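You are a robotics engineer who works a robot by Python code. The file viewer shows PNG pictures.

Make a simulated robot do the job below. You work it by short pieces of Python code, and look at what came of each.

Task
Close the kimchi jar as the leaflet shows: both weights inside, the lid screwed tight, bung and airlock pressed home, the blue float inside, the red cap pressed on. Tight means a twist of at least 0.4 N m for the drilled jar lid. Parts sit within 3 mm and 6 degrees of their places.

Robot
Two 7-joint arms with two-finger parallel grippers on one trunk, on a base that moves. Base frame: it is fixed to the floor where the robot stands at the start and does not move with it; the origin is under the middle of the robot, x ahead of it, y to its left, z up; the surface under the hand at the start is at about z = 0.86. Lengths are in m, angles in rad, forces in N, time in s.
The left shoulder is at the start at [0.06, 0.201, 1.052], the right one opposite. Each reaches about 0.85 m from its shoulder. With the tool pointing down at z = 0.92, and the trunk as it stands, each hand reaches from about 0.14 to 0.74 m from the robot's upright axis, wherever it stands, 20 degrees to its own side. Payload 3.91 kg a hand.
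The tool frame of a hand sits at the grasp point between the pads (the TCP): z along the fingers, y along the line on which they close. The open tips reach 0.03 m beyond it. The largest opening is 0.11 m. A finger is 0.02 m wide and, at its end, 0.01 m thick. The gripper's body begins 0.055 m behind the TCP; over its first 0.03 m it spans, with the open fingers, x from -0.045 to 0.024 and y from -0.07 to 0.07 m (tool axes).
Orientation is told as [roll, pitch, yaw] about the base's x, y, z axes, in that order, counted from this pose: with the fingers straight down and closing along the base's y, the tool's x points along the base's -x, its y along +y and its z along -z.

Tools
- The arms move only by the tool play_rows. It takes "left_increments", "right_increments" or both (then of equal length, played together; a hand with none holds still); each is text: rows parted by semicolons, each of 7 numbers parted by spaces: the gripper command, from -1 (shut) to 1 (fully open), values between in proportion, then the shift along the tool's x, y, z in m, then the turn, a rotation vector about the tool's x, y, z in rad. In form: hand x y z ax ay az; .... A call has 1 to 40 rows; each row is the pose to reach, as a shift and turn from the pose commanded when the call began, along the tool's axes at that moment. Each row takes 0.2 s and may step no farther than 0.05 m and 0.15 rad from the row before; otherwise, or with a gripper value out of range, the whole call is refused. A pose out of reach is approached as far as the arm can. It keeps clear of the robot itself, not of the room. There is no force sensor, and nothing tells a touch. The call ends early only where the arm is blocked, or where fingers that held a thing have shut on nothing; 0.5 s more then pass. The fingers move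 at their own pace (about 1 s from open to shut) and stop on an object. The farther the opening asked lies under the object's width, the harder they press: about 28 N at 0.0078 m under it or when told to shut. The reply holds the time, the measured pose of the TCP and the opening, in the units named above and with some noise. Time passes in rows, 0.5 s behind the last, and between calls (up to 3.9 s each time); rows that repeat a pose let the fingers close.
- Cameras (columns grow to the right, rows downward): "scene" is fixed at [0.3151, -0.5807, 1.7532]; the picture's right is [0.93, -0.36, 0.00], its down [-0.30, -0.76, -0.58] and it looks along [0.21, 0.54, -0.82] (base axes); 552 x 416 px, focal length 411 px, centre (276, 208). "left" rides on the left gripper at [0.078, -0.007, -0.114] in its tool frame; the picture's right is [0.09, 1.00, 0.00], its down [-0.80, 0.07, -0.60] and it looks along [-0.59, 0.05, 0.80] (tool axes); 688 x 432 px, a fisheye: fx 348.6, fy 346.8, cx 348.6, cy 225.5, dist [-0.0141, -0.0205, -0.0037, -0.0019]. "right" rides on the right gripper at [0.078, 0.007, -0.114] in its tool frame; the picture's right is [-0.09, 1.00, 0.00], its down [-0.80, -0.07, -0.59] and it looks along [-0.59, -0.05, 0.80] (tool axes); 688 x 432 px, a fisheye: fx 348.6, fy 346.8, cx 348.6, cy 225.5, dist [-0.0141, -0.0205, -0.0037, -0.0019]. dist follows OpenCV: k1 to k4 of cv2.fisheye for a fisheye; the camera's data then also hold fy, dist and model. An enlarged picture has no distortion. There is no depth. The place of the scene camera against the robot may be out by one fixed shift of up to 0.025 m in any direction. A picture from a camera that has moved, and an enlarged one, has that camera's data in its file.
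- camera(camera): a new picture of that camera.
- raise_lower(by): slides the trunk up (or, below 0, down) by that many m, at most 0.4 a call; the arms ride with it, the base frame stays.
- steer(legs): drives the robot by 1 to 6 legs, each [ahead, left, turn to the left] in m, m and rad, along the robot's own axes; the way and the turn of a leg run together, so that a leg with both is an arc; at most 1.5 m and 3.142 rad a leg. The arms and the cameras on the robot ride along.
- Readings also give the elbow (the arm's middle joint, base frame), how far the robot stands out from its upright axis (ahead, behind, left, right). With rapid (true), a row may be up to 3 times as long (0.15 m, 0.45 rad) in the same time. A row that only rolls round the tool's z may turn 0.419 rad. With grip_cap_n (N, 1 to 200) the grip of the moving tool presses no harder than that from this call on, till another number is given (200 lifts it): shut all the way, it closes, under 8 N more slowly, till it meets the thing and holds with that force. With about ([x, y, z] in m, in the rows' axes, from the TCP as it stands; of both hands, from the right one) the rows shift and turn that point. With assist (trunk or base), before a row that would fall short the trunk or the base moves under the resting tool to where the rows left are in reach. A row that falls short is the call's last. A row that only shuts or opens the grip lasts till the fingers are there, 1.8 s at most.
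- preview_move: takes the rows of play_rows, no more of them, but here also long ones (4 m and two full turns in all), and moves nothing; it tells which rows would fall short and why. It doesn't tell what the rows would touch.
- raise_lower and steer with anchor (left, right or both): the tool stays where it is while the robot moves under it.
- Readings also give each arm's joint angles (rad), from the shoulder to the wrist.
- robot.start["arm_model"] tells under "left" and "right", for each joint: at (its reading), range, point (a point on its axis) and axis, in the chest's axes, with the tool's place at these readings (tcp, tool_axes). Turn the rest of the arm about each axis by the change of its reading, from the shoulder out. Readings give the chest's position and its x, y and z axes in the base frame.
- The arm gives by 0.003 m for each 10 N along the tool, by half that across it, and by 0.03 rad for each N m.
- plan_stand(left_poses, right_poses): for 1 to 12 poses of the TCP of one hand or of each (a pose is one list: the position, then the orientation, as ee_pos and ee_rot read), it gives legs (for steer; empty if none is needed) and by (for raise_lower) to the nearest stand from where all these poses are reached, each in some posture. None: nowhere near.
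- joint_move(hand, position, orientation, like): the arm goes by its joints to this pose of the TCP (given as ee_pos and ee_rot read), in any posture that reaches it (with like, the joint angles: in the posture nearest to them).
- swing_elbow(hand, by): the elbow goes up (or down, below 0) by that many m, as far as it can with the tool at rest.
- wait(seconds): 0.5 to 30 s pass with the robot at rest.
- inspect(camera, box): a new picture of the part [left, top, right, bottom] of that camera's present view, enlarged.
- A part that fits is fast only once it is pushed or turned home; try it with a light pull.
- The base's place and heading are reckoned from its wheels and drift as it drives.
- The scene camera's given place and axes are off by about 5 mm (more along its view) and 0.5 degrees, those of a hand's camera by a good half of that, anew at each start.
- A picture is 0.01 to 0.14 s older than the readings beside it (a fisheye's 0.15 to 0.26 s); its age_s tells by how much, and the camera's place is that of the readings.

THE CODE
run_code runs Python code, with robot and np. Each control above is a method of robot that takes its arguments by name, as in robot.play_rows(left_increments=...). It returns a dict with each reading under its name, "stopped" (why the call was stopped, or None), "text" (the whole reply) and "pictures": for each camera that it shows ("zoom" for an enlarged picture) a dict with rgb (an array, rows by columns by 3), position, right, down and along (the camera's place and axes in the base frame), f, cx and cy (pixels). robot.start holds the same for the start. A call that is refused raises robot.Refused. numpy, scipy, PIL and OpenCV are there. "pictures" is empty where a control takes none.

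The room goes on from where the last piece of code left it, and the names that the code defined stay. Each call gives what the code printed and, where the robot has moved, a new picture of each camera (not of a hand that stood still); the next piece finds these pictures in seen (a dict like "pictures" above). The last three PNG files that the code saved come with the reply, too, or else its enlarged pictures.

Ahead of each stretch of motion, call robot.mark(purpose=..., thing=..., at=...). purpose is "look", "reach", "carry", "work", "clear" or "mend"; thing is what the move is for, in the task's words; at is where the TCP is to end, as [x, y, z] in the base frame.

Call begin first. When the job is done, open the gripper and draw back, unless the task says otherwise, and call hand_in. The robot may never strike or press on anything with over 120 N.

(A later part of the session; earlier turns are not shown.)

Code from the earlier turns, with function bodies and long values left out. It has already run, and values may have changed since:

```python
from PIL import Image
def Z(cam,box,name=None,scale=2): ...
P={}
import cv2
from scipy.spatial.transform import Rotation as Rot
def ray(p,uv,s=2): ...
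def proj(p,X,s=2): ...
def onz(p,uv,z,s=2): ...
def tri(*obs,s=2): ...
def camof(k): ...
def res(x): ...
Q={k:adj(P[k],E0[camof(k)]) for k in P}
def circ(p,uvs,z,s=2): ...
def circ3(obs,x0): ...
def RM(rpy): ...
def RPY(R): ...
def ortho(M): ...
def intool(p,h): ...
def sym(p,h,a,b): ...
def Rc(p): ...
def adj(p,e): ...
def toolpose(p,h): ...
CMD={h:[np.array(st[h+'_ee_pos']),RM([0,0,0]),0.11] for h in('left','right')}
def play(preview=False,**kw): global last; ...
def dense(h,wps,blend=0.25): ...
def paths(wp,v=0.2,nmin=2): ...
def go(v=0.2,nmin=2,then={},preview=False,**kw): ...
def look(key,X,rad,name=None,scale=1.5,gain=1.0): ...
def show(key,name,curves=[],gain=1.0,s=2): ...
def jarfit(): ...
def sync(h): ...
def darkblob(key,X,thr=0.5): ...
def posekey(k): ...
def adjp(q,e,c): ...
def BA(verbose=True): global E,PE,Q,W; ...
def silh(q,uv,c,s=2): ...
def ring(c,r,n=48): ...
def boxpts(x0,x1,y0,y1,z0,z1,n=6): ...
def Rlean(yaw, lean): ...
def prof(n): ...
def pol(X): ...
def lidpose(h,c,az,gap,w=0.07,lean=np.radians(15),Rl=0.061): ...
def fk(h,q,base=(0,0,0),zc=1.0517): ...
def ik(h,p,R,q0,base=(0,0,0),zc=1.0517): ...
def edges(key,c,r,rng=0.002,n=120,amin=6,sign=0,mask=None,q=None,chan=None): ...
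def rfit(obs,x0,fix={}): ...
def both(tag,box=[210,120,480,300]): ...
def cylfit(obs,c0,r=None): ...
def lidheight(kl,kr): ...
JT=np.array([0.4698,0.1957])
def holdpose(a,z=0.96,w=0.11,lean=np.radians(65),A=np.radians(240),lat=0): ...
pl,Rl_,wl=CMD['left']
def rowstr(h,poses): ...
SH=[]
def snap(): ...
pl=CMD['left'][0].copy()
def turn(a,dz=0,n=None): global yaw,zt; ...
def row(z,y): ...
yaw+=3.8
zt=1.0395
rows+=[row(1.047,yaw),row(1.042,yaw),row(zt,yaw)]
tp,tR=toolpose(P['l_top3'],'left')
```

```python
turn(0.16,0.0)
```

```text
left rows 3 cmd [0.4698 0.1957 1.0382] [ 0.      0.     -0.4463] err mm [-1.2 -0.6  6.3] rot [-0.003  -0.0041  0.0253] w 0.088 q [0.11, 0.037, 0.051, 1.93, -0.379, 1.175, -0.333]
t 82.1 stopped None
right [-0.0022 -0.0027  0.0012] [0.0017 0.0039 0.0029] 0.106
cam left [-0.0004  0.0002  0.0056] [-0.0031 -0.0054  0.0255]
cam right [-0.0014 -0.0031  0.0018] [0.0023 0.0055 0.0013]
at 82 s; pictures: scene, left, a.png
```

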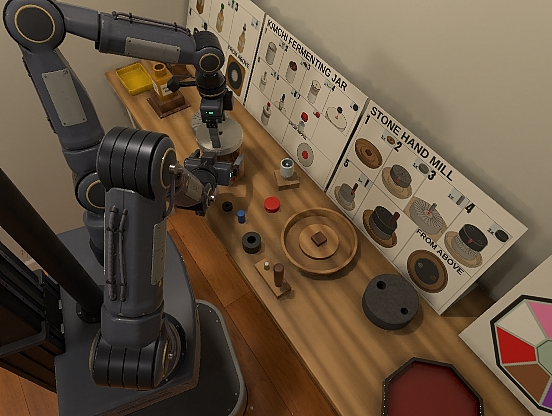

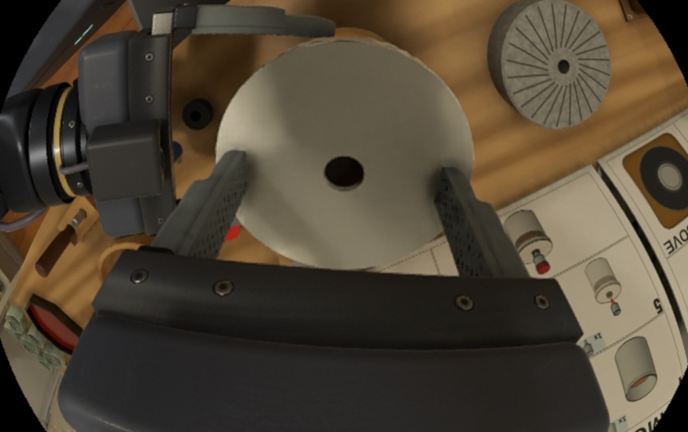

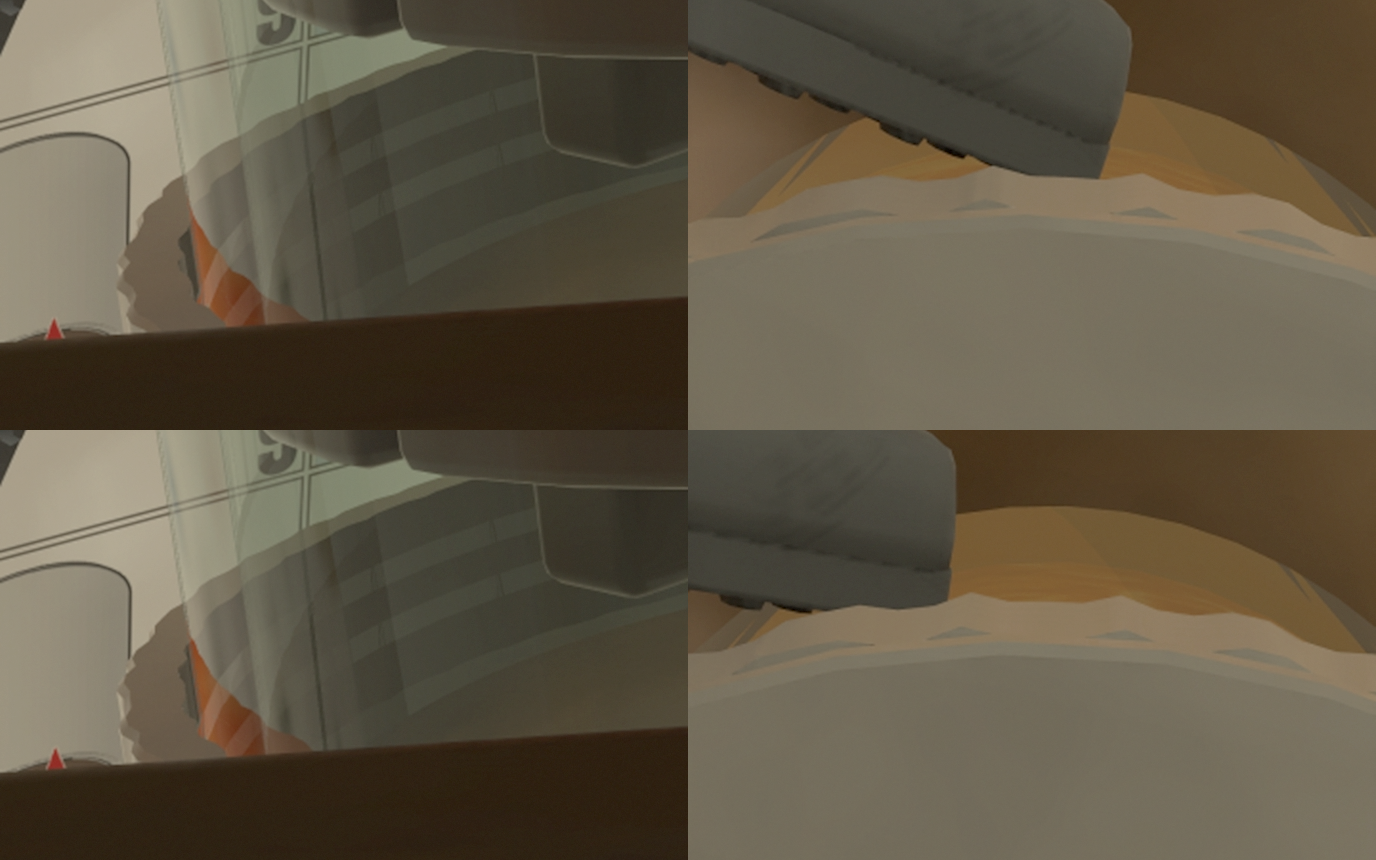

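```python
from scipy.ndimage import gaussian_filter1d
def edge_y(img,xs,f,half,sign):
    g=cv2.GaussianBlur(img.astype(np.float32).mean(2),(0,0),1.2);o=[]
    for x in xs:
        y0=int(f(x))-half;d=sign*np.gradient(g[y0:y0+2*half,x]);i=d[1:-1].argmax()+1
        o.append(y0+i+0.5*(d[i-1]-d[i+1])/(d[i-1]-2*d[i]+d[i+1]-1e-9)-f(x))
    return np.median(o)
for i,(a,b) in enumerate(SH):
    e=edge_y(a,range(335,450),lambda x:170+100-(x-400)*0.33,50,-1);h=edge_y(a,range(575,620),lambda x:170+165+(x-575)*0.2,15,1)
    print(i,round(e,2),round(h,2),round(e-h,2))
```

```text
0 35.37 2.23 33.14
1 10.81 0.92 9.88
2 -1.07 0.13 -1.21
3 -16.85 -6.23 -10.62
4 -25.46 -11.0 -14.46
5 -25.62 -11.53 -14.09
6 -34.92 -12.73 -22.2
7 -35.86 -12.66 -23.2
8 -37.45 -12.72 -24.73
9 -38.92 -12.83 -26.09
at 82 s; pictures: none, as the robot has not moved
```

```python
rows=[row(zt-0.0025,yaw),row(zt-0.0045,yaw-0.02)]+[row(zt-0.0045,yaw-a) for a in(0.07,0.13,0.18,0.2)]
r=play(left=rows);zt-=0.0045;yaw-=0.2;snap()
print('right',np.array(r['right_ee_pos'])-CMD['right'][0],Rot.from_matrix(RM(r['right_ee_rot'])@CMD['right'][1].T).as_rotvec(),r['right_gripper_width'])
a=SH[-1][0];print(edge_y(a,range(335,450),lambda x:170+100-(x-400)*0.33,50,-1)-edge_y(a,range(575,620),lambda x:170+165+(x-575)*0.2,15,1))
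```

```text
left rows 6 cmd [0.4698 0.1957 1.0337] [ 0.      0.     -0.6463] err mm [-1.4 -1.3 11.1] rot [-0.0043 -0.0043  0.0443] w 0.088 q [0.115, 0.038, 0.056, 1.929, -0.379, 1.175, -0.515]
t 83.5 stopped None
right [-0.0032 -0.0035  0.0019] [ 0.0013  0.0051 -0.0063] 0.1047
-49.94903048207982
at 84 s; pictures: scene, left, a.png
```

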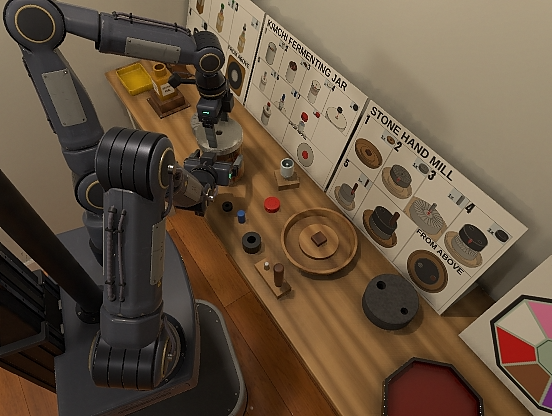

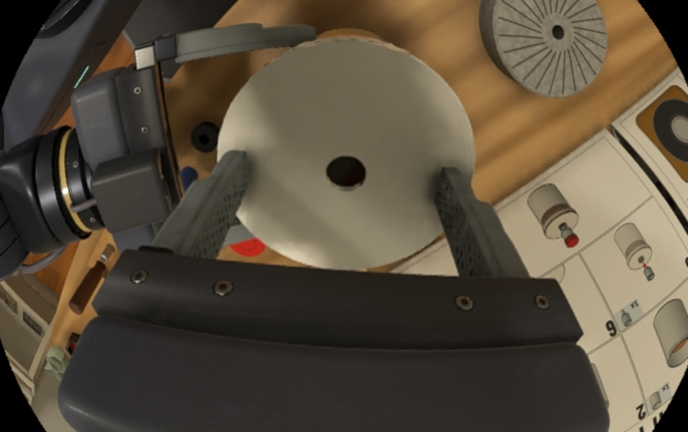

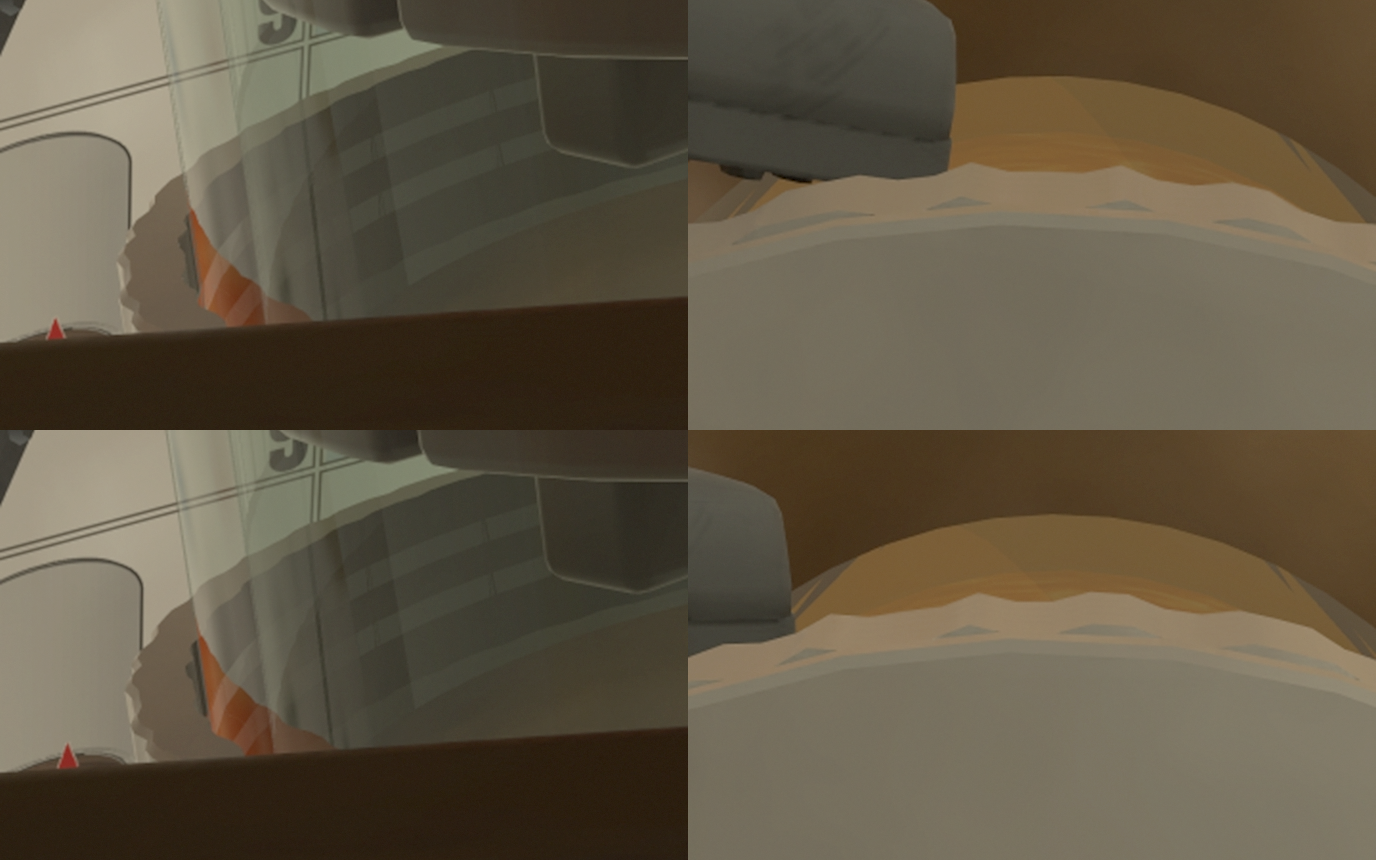

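```python
q=Q['l_s1']
print('bung',rfit([(q,edges('l_s1',W['bung'],0.0132,rng=0.002,sign=1,chan=[1,0,0]))],[*W['bung'],0.013],{2:W['bung'][2]}),rfit([(q,edges('l_s1',W['bung'],0.005,rng=0.002,sign=1,amin=2))],[*W['bung'],0.005],{2:W['bung'][2]}))
cb=onz(q,(468,272),W['bung'][2],1.5);print([(z,np.linalg.norm(onz(q,(585,137),z,1.5)[:2]-cb[:2]).round(4)) for z in(0.864,0.866,0.868)])
print('float',circ(q,[(569,880),(600,950),(690,996),(750,965),(640,818),(720,858)],W['float'][2],1.5))
q=Q['l_s2'];print('cap',circ(q,[(40,640),(180,785),(315,665),(165,525),(80,738)],W['cap'][2],1.5))
print('air',circ(q,[(702,600),(830,713),(1009,530),(885,419),(950,662),(770,462)],0.937,1.5),circ(q,[(728,595),(833,692),(982,540),(880,448)],0.937,1.5),circ(q,[(823,565),(875,555),(853,535),(845,586)],0.933,1.5))
q=Q['r_air'];print([silh(q,uv,W['pin'][:2],1.3) for uv in[(502,704),(747,685),(441,487),(703,490),(506,443),(622,445),(493,393),(610,395)]])
robot.mark(purpose='clear',thing='drilled jar lid',at=[pl[0],pl[1],1.065])
pr,Rr,_=CMD['right']
r=play(left=[row(1.042,yaw+0.03),row(1.052,yaw+0.04),row(1.062,yaw+0.06)],right=[(pr,Rr,0.11)]*3)
RV=Rlean(np.radians(72),np.radians(68));yb=np.radians(-15)
wp={'right':[holdpose(0.07,0.975,A=np.radians(245)),([0.44,-0.16,1.11],RV,0.11)],'left':[([pl[0]-0.003,pl[1]-0.012,1.075],[0,0,yb],0.045)]}
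r=go(preview=True,**wp)
```

```text
bung (array([0.4381, 0.0658, 0.8764, 0.014 ]), 73, 78) (array([0.4379, 0.0656, 0.8764, 0.0053]), 106, 120)
[(0.864, np.float64(0.0129)), (0.866, np.float64(0.0139)), (0.868, np.float64(0.0148))]
float (array([0.4614, 0.0159, 0.0099]), np.float64(0.00015082219478299713))
cap (array([0.5521, 0.0296, 0.0212]), np.float64(0.00015478323979959893))
air (array([0.6224, 0.0978, 0.0178]), np.float64(9.322903522326204e-05)) (array([0.6225, 0.0977, 0.0148]), np.float64(1.2839436089956413e-05)) (array([0.6226, 0.0975, 0.0031]), np.float64(2.397220414454039e-05))
[(-0.0177, 0.9367), (0.018, 0.9369), (-0.0175, 0.8988), (0.0184, 0.8986), (-0.0078, 0.8908), (0.008, 0.8904), (-0.0077, 0.8823), (0.0081, 0.8814)]
left rows 3 cmd [0.4698 0.1957 1.062 ] [ 0.      0.     -0.5863] err mm [-1.8  1.6  0.2] rot [-0.005  -0.0003  0.0033] w 0.0882 q [0.105, 0.014, 0.063, 1.89, -0.367, 1.244, -0.504]
right rows 3 cmd [0.4471 0.1564 0.9632] [-0.     -1.1345  1.0472] err mm [-0.7043 -0.1898  0.2766] rot [-0.0026  0.0025 -0.0014] w 0.1101 q [-1.138, 0.93, -0.183, 2.019, -0.028, -0.635, -0.026]
t 84.6 stopped None
every row is in reach
at 85 s; pictures: scene, right, left
```

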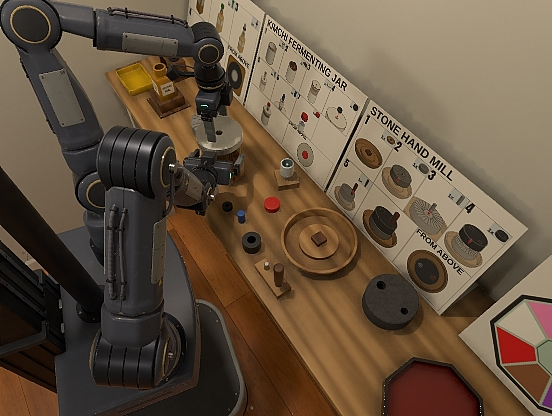

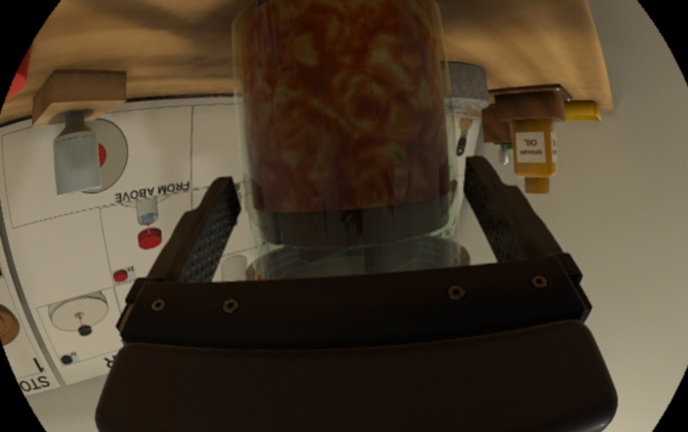

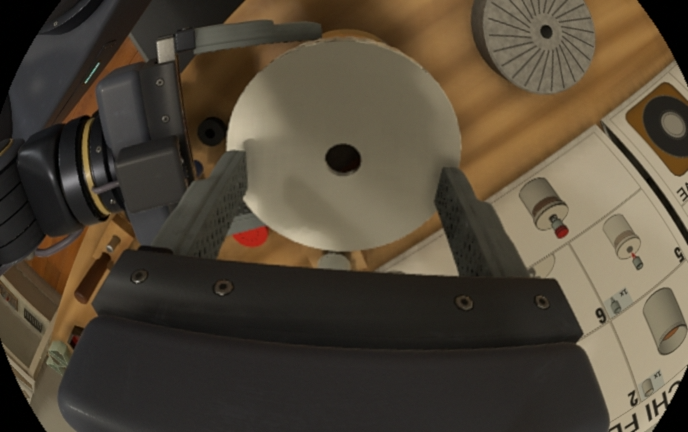

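```python
B=np.array([0.4375,0.0657])
pr_=paths({'right':wp['right']},v=0.22)['right']
pl_=paths({'left':[([0.462,0.16,1.07],[0,0,yb],0.05),([*B,1.068],None,0.042),([*B,0.93],None,0.042)]},v=0.17)['left']
pl_=[tuple(CMD['left'])]*2+pl_;pr_+=[pr_[-1]]*(len(pl_)-len(pr_));print(len(pl_),len(pr_))
r=play(preview=True,left=pl_,right=pr_);assert 'every row' in r['text']
robot.mark(purpose='reach',thing='bung',at=[*B,0.93])
r=play(left=pl_,right=pr_)
def fitc(key,c,r_,sign,chan=None,rng=0.003,fixr=False,mask=None,amin=6):
    c=np.array(c,float)
    for g in(rng,0.0008):
        x,a,b=rfit([(Q[key],edges(key,c[:3],r_,rng=g,sign=sign,chan=chan,mask=mask,amin=amin))],[*c[:3],r_],{3:r_} if fixr else{2:c[2]});c=x[:3];r_=x[3]
    print(key,x,a,b);return x
look('l_b1',[*B,0.876],0.03);tp,tR=toolpose(P['l_b1'],'left');print(tp)
x=fitc('l_b1',[*B,0.8762],0.014,1,[1,0,-1]);x2=fitc('l_b1',x[:3],0.0053,1,rng=0.001,amin=2)
show('l_b1','a.png',[ring(x,x[3],24)],gain=1.7,s=1.2)
```

```text
16 16
every row is in reach
left rows 16 cmd [0.4375 0.0657 0.93  ] [ 0.      0.     -0.2618] err mm [-0.4  0.5  0.4] rot [ 0.0019 -0.0005 -0.0002] w 0.042 q [-0.031, 0.305, 0.23, 2.244, -0.597, 0.785, 0.459]
right rows 16 cmd [ 0.44 -0.16  1.11] [ 0.     -1.1868  1.2566] err mm [-1.3  0.7  0.1] rot [-0.0028  0.0069 -0.0037] w 0.1101 q [-0.243, -0.098, -0.188, 2.342, -2.018, -0.834, 1.101]
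t 88.9 stopped None
[0.4356 0.067  0.9298]
l_b1 [0.4358 0.0674 0.8762 0.014 ] 75 81
l_b1 [0.4361 0.0673 0.8762 0.0054] 115 120
at 89 s; pictures: scene, right, left, a.png
```

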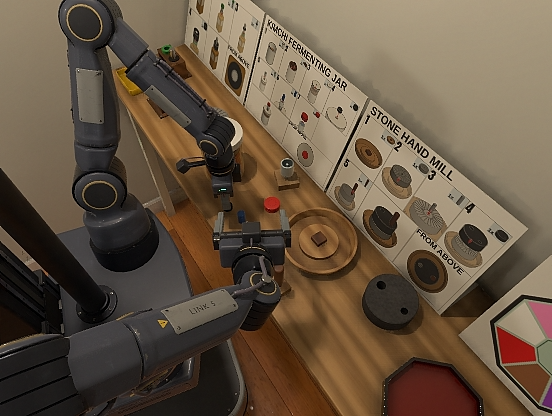

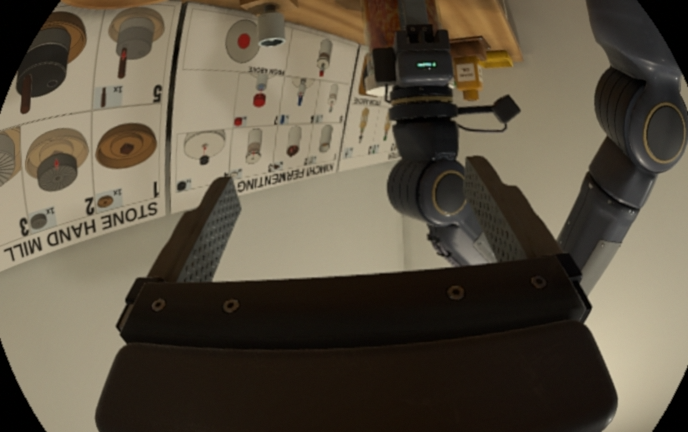

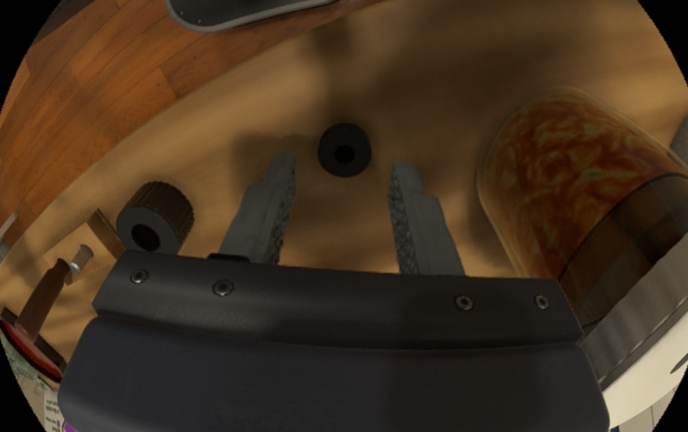

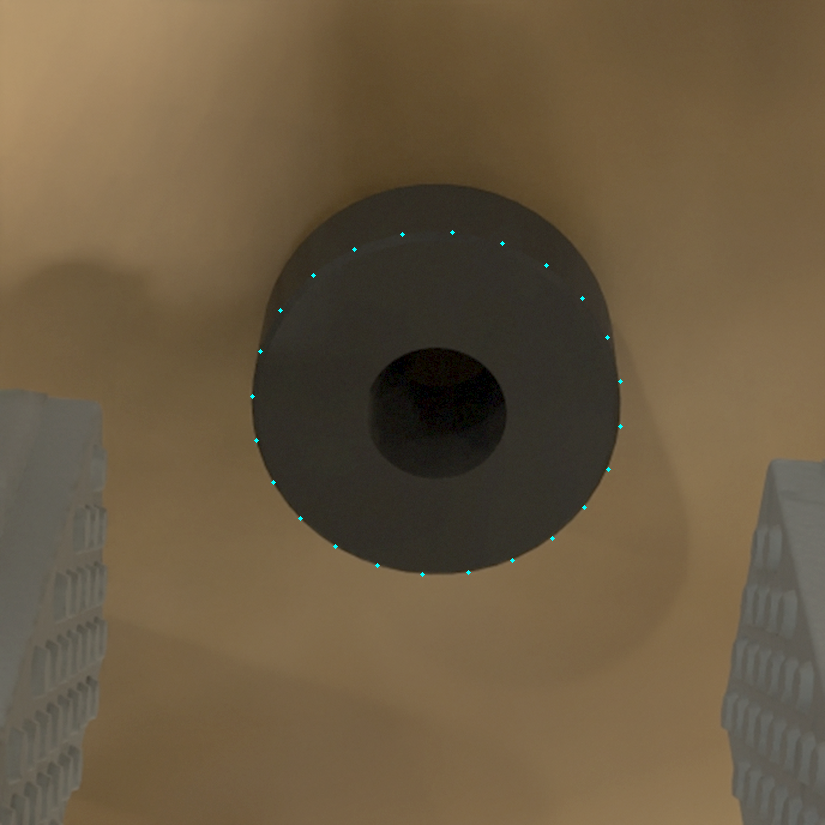

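```python
t=[B[0]+0.0003,B[1]+0.0003,0.8972]
robot.mark(purpose='reach',thing='bung',at=t)
r=go(v=0.08,left=[(t,None,0.042)],then={'left':0})
def intl(key,c,r_,sign,**kw):
    tp,tR=toolpose(P[key],'left');x=fitc(key,tp+tR@np.array(c),r_,sign,**kw);print('   in tool',tR.T@(x[:3]-tp));return x
look('l_b2',[*B,0.876],0.028);print(toolpose(P['l_b2'],'left')[0])
x=intl('l_b2',[0,0,0.0212],0.014,1,chan=[1,0,-1]);show('l_b2','a.png',[ring(x,x[3],24)],gain=1.7,s=1.2)
```

```text
left rows 5 cmd [0.4378 0.066  0.8972] [ 0.      0.     -0.2618] err mm [-0.7  0.6  0.3] rot [ 0.0024  0.0014 -0.0002] w 0.0266 q [-0.038, 0.398, 0.176, 2.271, -0.695, 0.677, 0.534]
t 90.9 stopped None
[0.4364 0.0686 0.8973]
l_b2 [0.4369 0.0685 0.8761 0.014 ] 50 54
   in tool [-0.0005 -0.0001  0.0212]
at 91 s; pictures: scene, left, a.png
```

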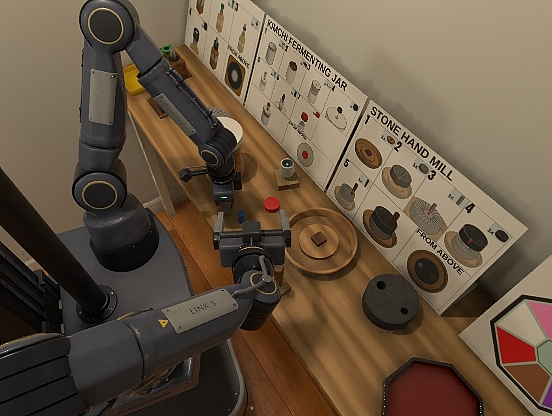

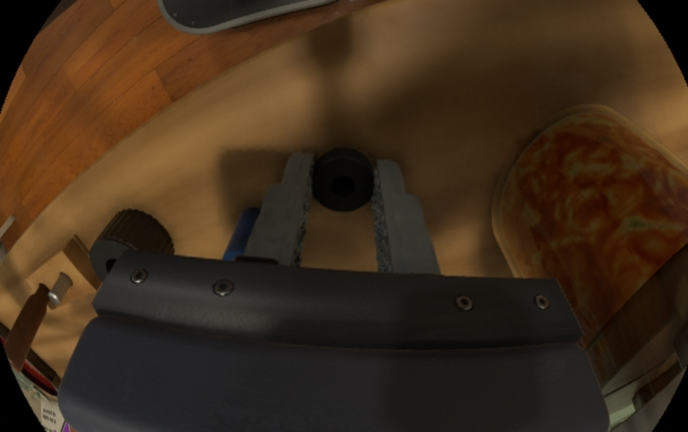

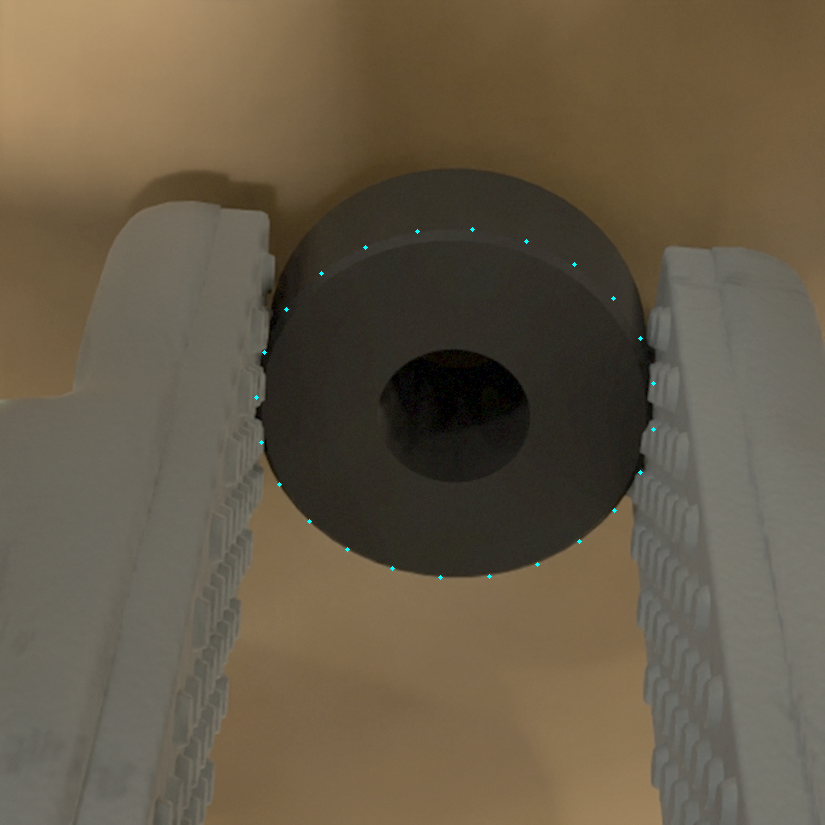

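```python
JH=np.array([0.4690,0.1965])
robot.mark(purpose='carry',thing='bung',at=[*JH,1.056])
r=go(v=0.16,left=[([*B,1.085],None,0),([*JH,1.08],None,0),([*JH,1.056],None,0)])
def lidc(key):
    look(key,[*JH,1.012],0.068);return fitc(key,[*JH,1.0137],0.0607,-1,[0,0,1],fixr=True)
xl=lidc('l_b3');look('l_b4',[*JH,1.03],0.028);print(toolpose(P['l_b4'],'left')[0])
x=intl('l_b4',[0,0,0.0212],0.014,1);print('offset',xl[:2]-x[:2])
show('l_b4','a.png',[ring(x,x[3],24),ring(xl,0.0094,24)],gain=1.5,s=1.2)
def side(key,X,name,curves=[],half=22,s=1.5,gain=1.5):
    cam=camof(key);p=adj(robot.camera(camera=cam)['pictures'][cam],E[cam]);u,v=proj(p,np.array(X),1)[0].astype(int)
    P[key]=Z(cam,[int(u-half),int(v-half),int(u+half),int(v+half)]);Q[key]=adj(P[key],E[cam]);show(key,name,curves,gain=gain,s=s)
side('r_b4',[*JH,1.025],'b.png');side('s_b4',[*JH,1.025],'c.png',half=30)
```

```text
left rows 14 cmd [0.469  0.1965 1.056 ] [ 0.      0.     -0.2618] err mm [-1.  -1.1 -0.7] rot [ 0.0024  0.0014 -0.0002] w 0.0266 q [0.138, 0.024, 0.091, 1.908, -0.379, 1.22, -0.173]
t 94.1 stopped None
l_b3 [0.4687 0.1965 1.012  0.0607] 86 91
[0.4688 0.1962 1.0551]
l_b4 [0.4693 0.1961 1.0339 0.014 ] 58 80
   in tool [-0.0006 -0.      0.0212]
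offset [-0.0006  0.0004]
at 94 s; pictures: scene, left, a.png, b.png, c.png
```

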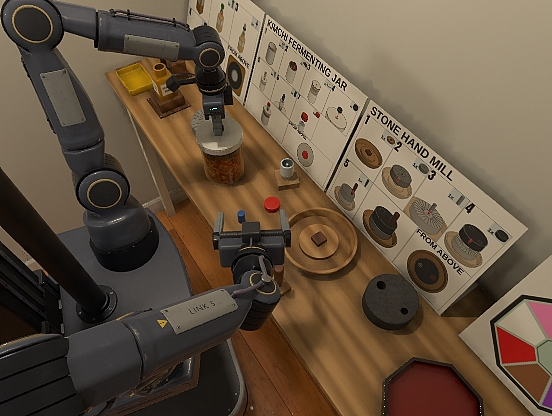

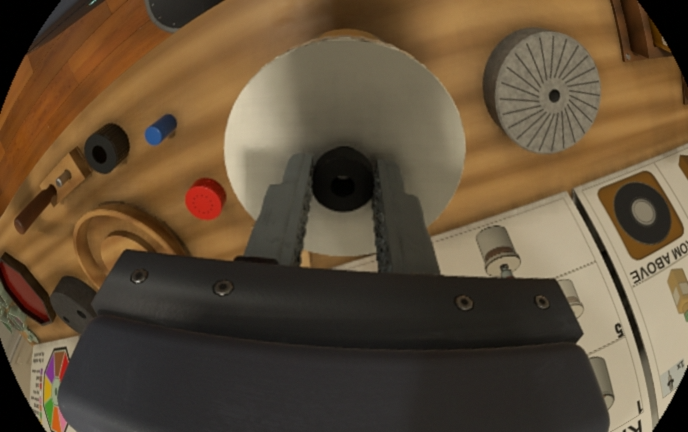

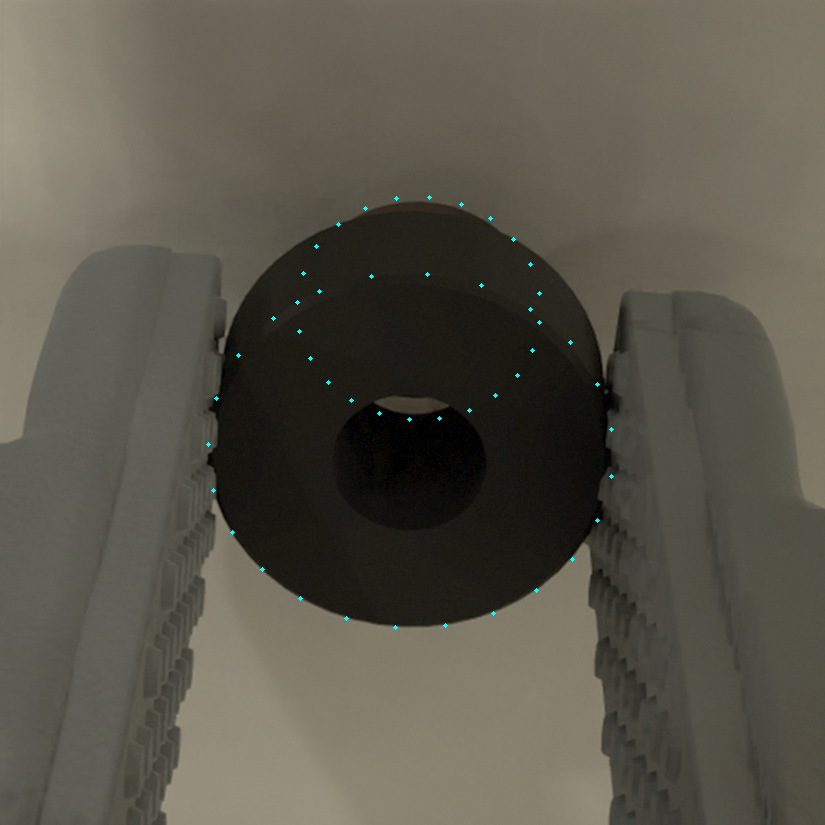

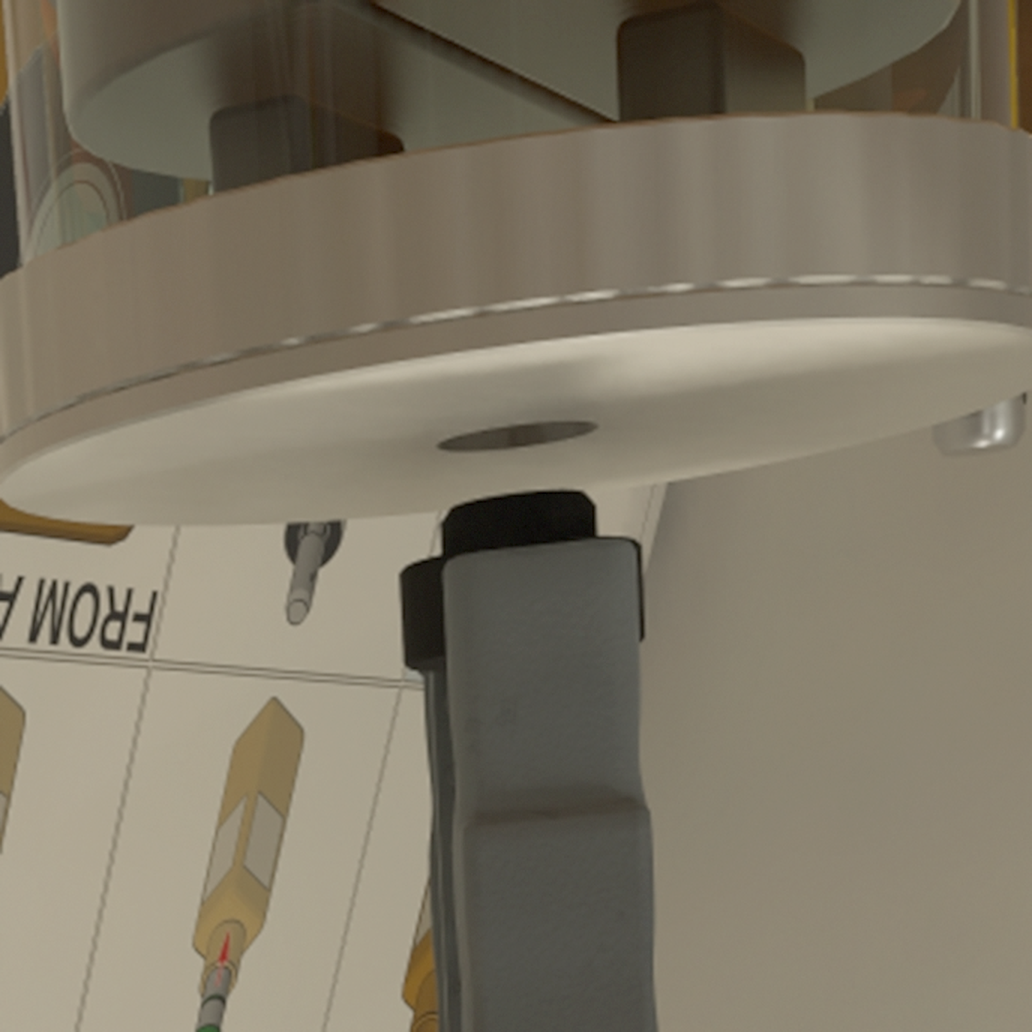

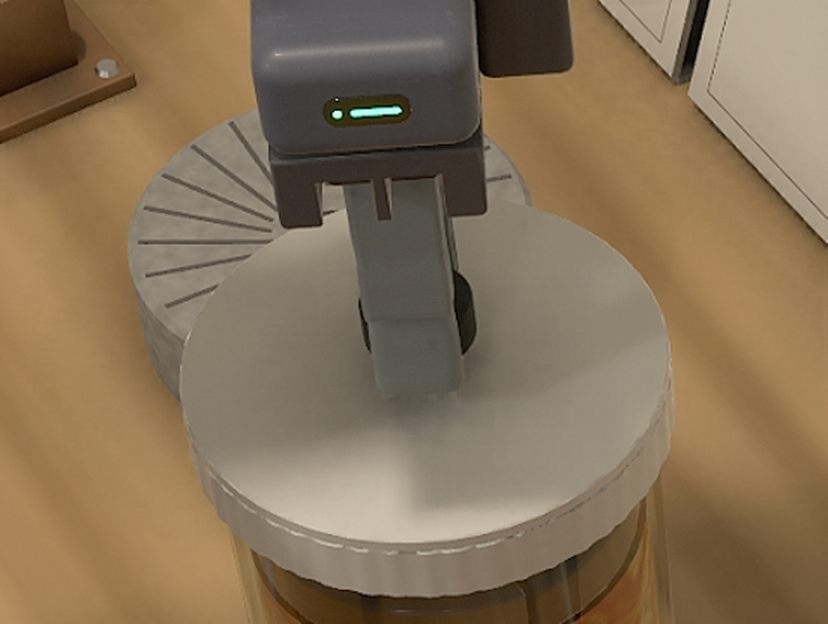

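```python
def lat(key,uvs,s=1.5):
    q=Q[key];o,d=ray(q,uvs[0],s);n=np.array([-d[1],d[0]]);print('n',n/np.linalg.norm(n),[silh(q,uv,JH,s) for uv in uvs])
lat('r_b4',[(438,444),(598,427),(442,530),(596,515),(401,600),(643,590),(520,500),(400,574),(640,545),(405,665)])
q=Q['l_b4'];print(circ(q,[(345,221),(380,206),(416,201),(460,210),(497,229),(385,409),(415,414),(445,409)],1.012,1.2))
```

```text
n [-0.9835  0.1807] [(-0.0085, 1.0146), (0.0099, 1.0149), (-0.0085, 1.024), (0.0093, 1.0244), (-0.0136, 1.0313), (0.0143, 1.0333), (0.0007, 1.0218), (-0.0136, 1.0284), (0.0141, 1.0283), (-0.0135, 1.0386)]
(array([0.4686, 0.1963, 0.009 ]), np.float64(0.000128321481731258))
at 94 s; pictures: none, as the robot has not moved
```

```python
t=JH+[-0.00045,0.0003]
robot.mark(purpose='work',thing='bung',at=[*t,1.0395])
r=go(v=0.018,left=[([*t,1.053],None,0),([*t,1.0395],None,0)])
side('r_b5',[*JH,1.02],'b.png',s=1.2)
look('l_b5',[*JH,1.02],0.028);print(toolpose(P['l_b5'],'left')[0]);x=intl('l_b5',[0,0,0.0212],0.014,1);show('l_b5','a.png',[ring(x,x[3],24)],gain=1.5,s=1)
```

```text
left rows 7 cmd [0.4685 0.1968 1.0395] [ 0.      0.     -0.2618] err mm [ 0.35 -1.7   5.7 ] rot [-0.0005 -0.0019 -0.0002] w 0.0266 q [0.147, 0.035, 0.082, 1.929, -0.382, 1.178, -0.178]
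t 95.6 stopped None
[0.4684 0.1959 1.0461]
l_b5 [0.4691 0.1957 1.0249 0.014 ] 63 78
   in tool [-0.0007 -0.      0.0212]
at 96 s; pictures: scene, left, b.png, a.png
```

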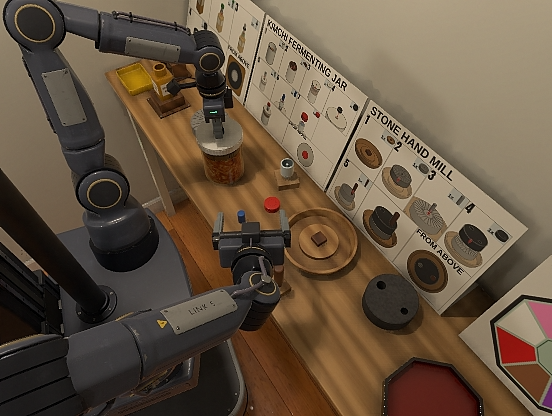

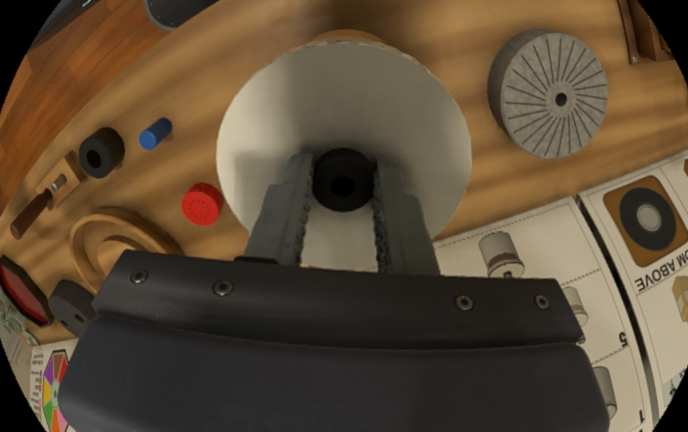

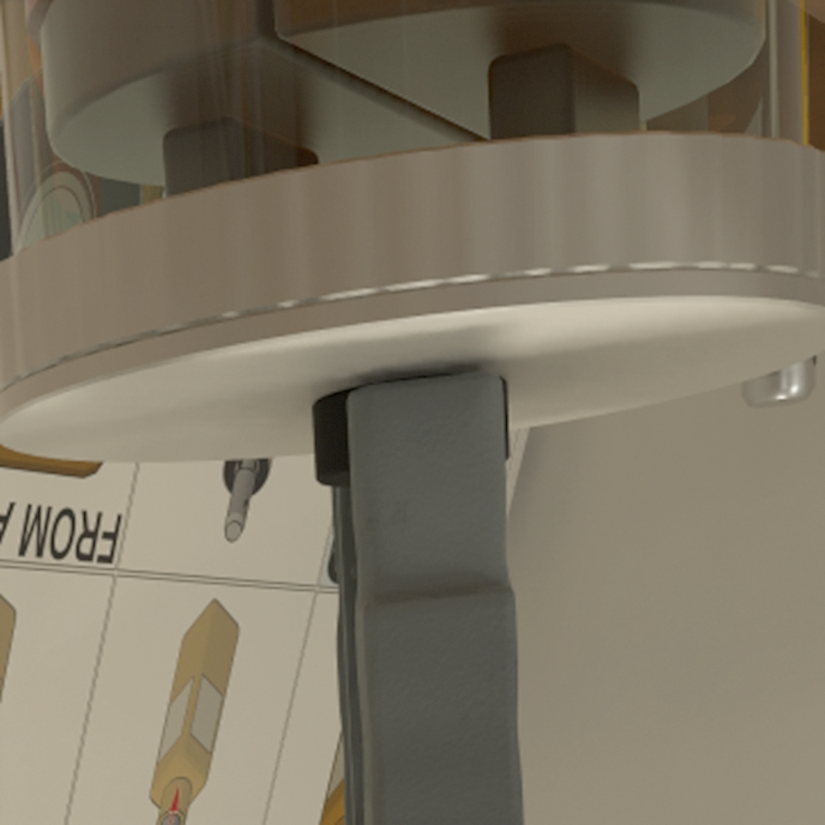

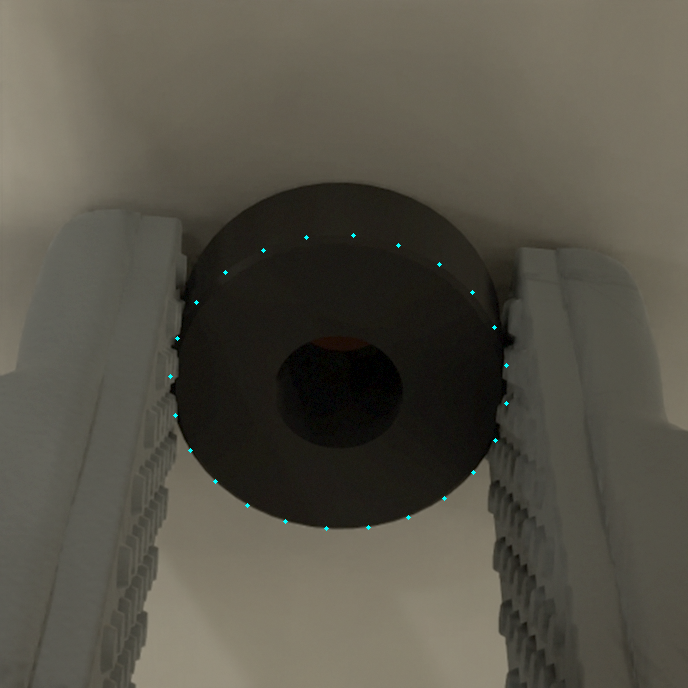

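```python
lat('r_b5',[(313,406),(507,380),(317,478),(510,456)],1.2)
cr=JH+0.0007*np.array([-0.9835,0.1807])
side('r_b5z',[*JH,1.02],'b.png',[ring([*cr,1.01475],0.014,24),ring([*cr,1.01475],0.0603,90)],half=14,s=2,gain=1.8)
Image.open('b.png').crop((400,480,1000,930)).resize((1000,750),Image.LANCZOS).save('b.png')
xl=lidc('l_b6')
```

```text
n [-0.9817  0.1902] [(-0.0136, 1.0151), (0.0142, 1.0149), (-0.0136, 1.0251), (0.0142, 1.0252)]
l_b6 [0.4687 0.1958 1.0146 0.0607] 78 89
at 96 s; pictures: b.png
```

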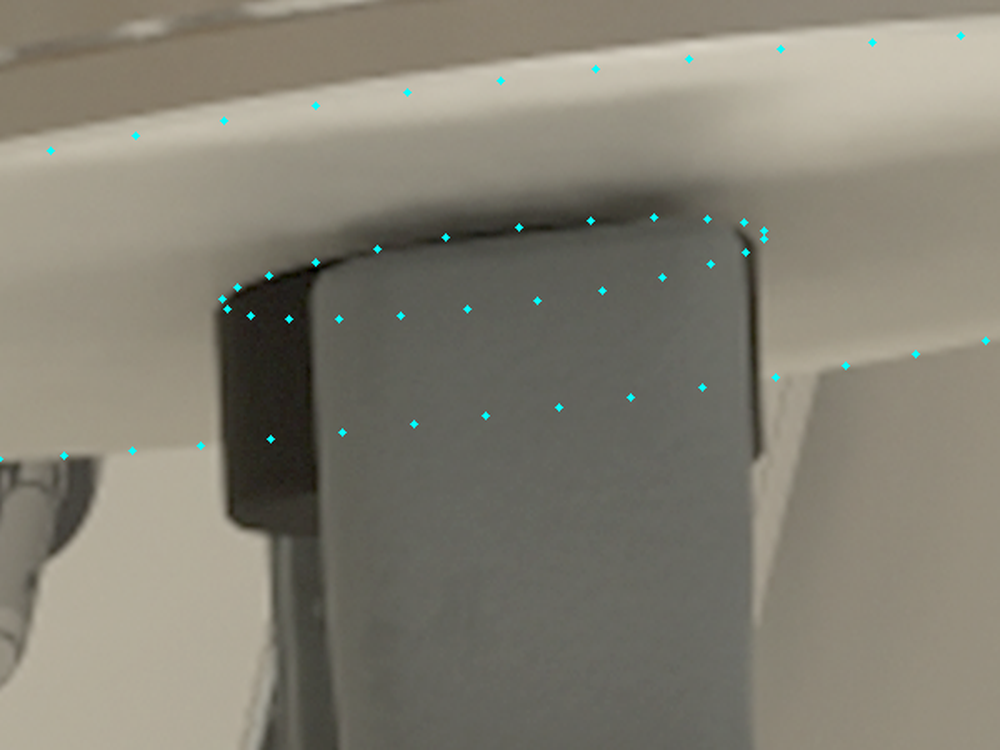

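```python
def zrows(zs):
    p,R,w=CMD['left'];return [(np.array([p[0],p[1],z]),R,w) for z in zs]
rb=proj(adj(robot.camera(camera='right')['pictures']['right'],E['right']),np.array([*JH,1.02]),1)[0].astype(int)
def rz(c=rb,half=20): return Z('right',[int(c[0]-half),int(c[1]-half),int(c[0]+half),int(c[1]+half)])
def strip(ps,name='a.png',rows=(150,560),cols=(130,560)):
    Image.fromarray((255*(np.hstack([p['rgb'][rows[0]:rows[1],cols[0]:cols[1]][::-1,::-1] for p in ps])/255.)**0.65).astype(np.uint8)).save(name)
i0=rz()
robot.mark(purpose='work',thing='bung',at=[*t,1.046])
r=play(left=zrows([1.037,1.0345]));i1=rz()
r=play(left=zrows([1.039,1.0435,1.046]));i2=rz();strip([i0,i1,i2])
print([(p['position'],p['along']) for p in(P['r_b4'],i0,i1,i2)])
```

```text
left rows 2 cmd [0.4685 0.1968 1.0345] [ 0.      0.     -0.2618] err mm [-0.35 -0.7   9.7 ] rot [ 0.002  -0.0078 -0.0012] w 0.0269 q [0.147, 0.035, 0.082, 1.934, -0.386, 1.169, -0.176]
t 96.4 stopped None
left rows 3 cmd [0.4685 0.1968 1.046 ] [ 0.      0.     -0.2618] err mm [-0.15 -0.5  -1.8 ] rot [ 0.0017 -0.0015 -0.0022] w 0.0267 q [0.145, 0.033, 0.082, 1.932, -0.382, 1.178, -0.178]
t 97.2 stopped None
[(array([ 0.3886, -0.2865,  1.0817]), array([0.3541, 0.9033, 0.2422])), (array([ 0.3891, -0.2863,  1.0812]), array([0.3536, 0.9033, 0.2431])), (array([ 0.3885, -0.2872,  1.0808]), array([0.3549, 0.9027, 0.2432])), (array([ 0.3895, -0.2869,  1.0813]), array([0.3529, 0.9034, 0.2438]))]
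at 97 s; pictures: scene, a.png
```

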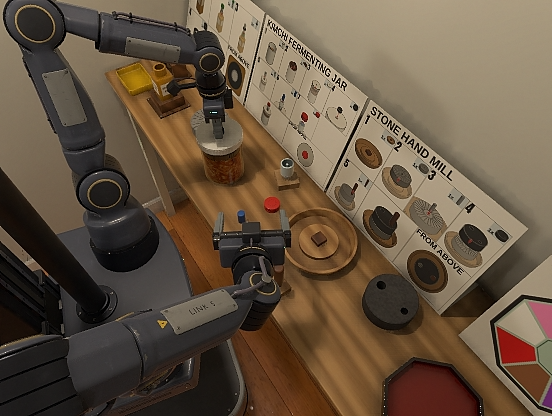

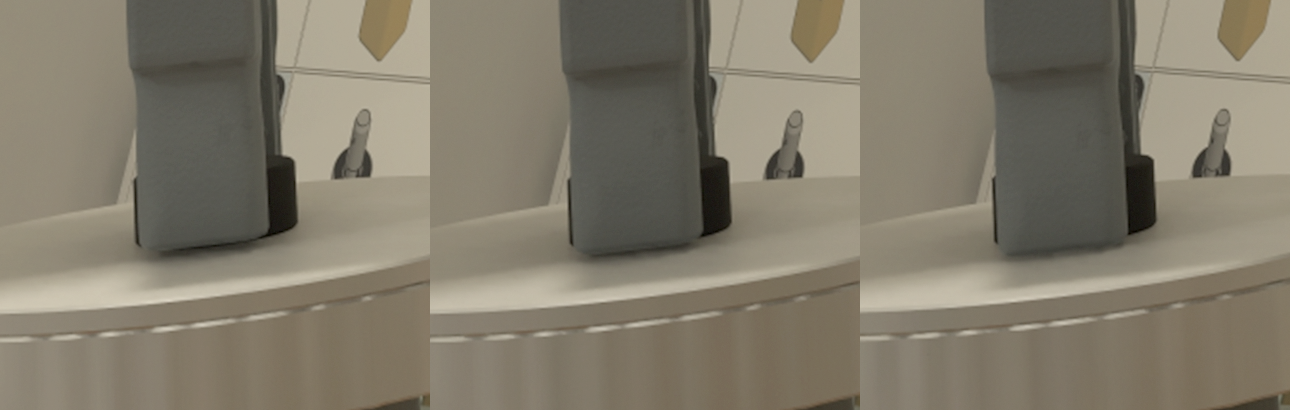

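```python
r=play(left=zrows([1.048]));i3=rz();strip([i1,i2,i3])
```

```text
left rows 1 cmd [0.4685 0.1968 1.048 ] [ 0.      0.     -0.2618] err mm [-0.25 -0.4  -3.7 ] rot [ 0.0041 -0.0001 -0.0022] w 0.0267 q [0.143, 0.031, 0.082, 1.932, -0.384, 1.18, -0.176]
t 97.6 stopped None
at 98 s; pictures: scene, a.png
```

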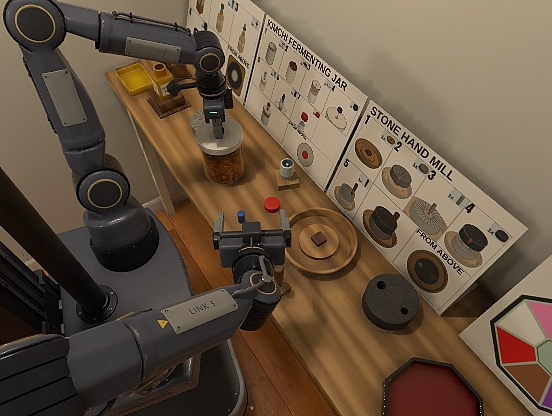

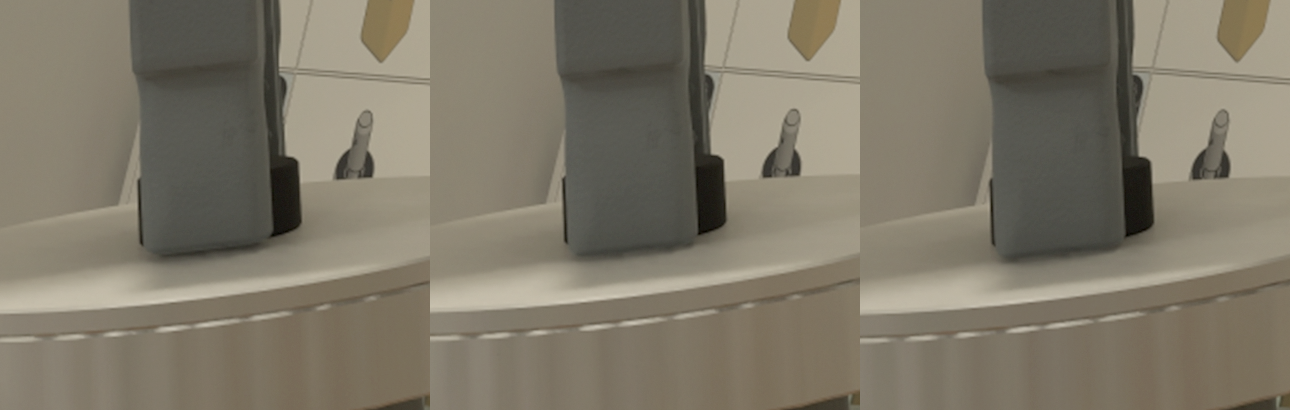

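```python
p,R,_=CMD['left'];A=np.array([0.6220,0.0980])
robot.mark(purpose='clear',thing='bung',at=[p[0],p[1],1.085])
play(left=[(np.array([p[0],p[1],1.045]),R,0),(np.array([p[0],p[1],1.045]),R,0.04)])
robot.mark(purpose='reach',thing='airlock',at=[*A,0.985])
r=go(v=0.17,left=[([p[0],p[1],1.085],None,0.05),([*A,1.075],None,0.054),([*A,0.985],None,0.054)])
look('l_a1',[*A,0.925],0.035);tp,tR=toolpose(P['l_a1'],'left');print(tp)
x=fitc('l_a1',[*A,0.937],0.0148,1,[0,0,1],rng=0.004);x2=fitc('l_a1',x[:3],0.0148,1,[0,0,1],rng=0.001,fixr=True);print(x[:2]-tp[:2])
show('l_a1','a.png',[ring(x,x[3],24)],gain=1.3,s=1)
side('r_b7',[*JH,1.02],'b.png',half=22,s=1.2,gain=2)
```

```text
left rows 2 cmd [0.4685 0.1968 1.045 ] [ 0.      0.     -0.2618] err mm [-2.05 -1.9  -0.1 ] rot [ 0.0022  0.0004 -0.0002] w 0.0408 q [0.147, 0.031, 0.08, 1.932, -0.382, 1.18, -0.18]
t 98.4 stopped None
left rows 13 cmd [0.622 0.098 0.985] [ 0.      0.     -0.2618] err mm [-1.4  0.3 -1.8] rot [ 0.0003  0.001  -0.0002] w 0.0539 q [0.003, 0.579, 0.169, 1.517, -0.482, 1.15, 0.103]
t 101.3 stopped None
[0.621  0.0988 0.9846]
l_a1 [0.6215 0.0973 0.937  0.0148] 120 120
l_a1 [0.6214 0.0973 0.9374 0.0148] 120 120
[ 0.0005 -0.0016]
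at 101 s; pictures: scene, left, a.png, b.png
```

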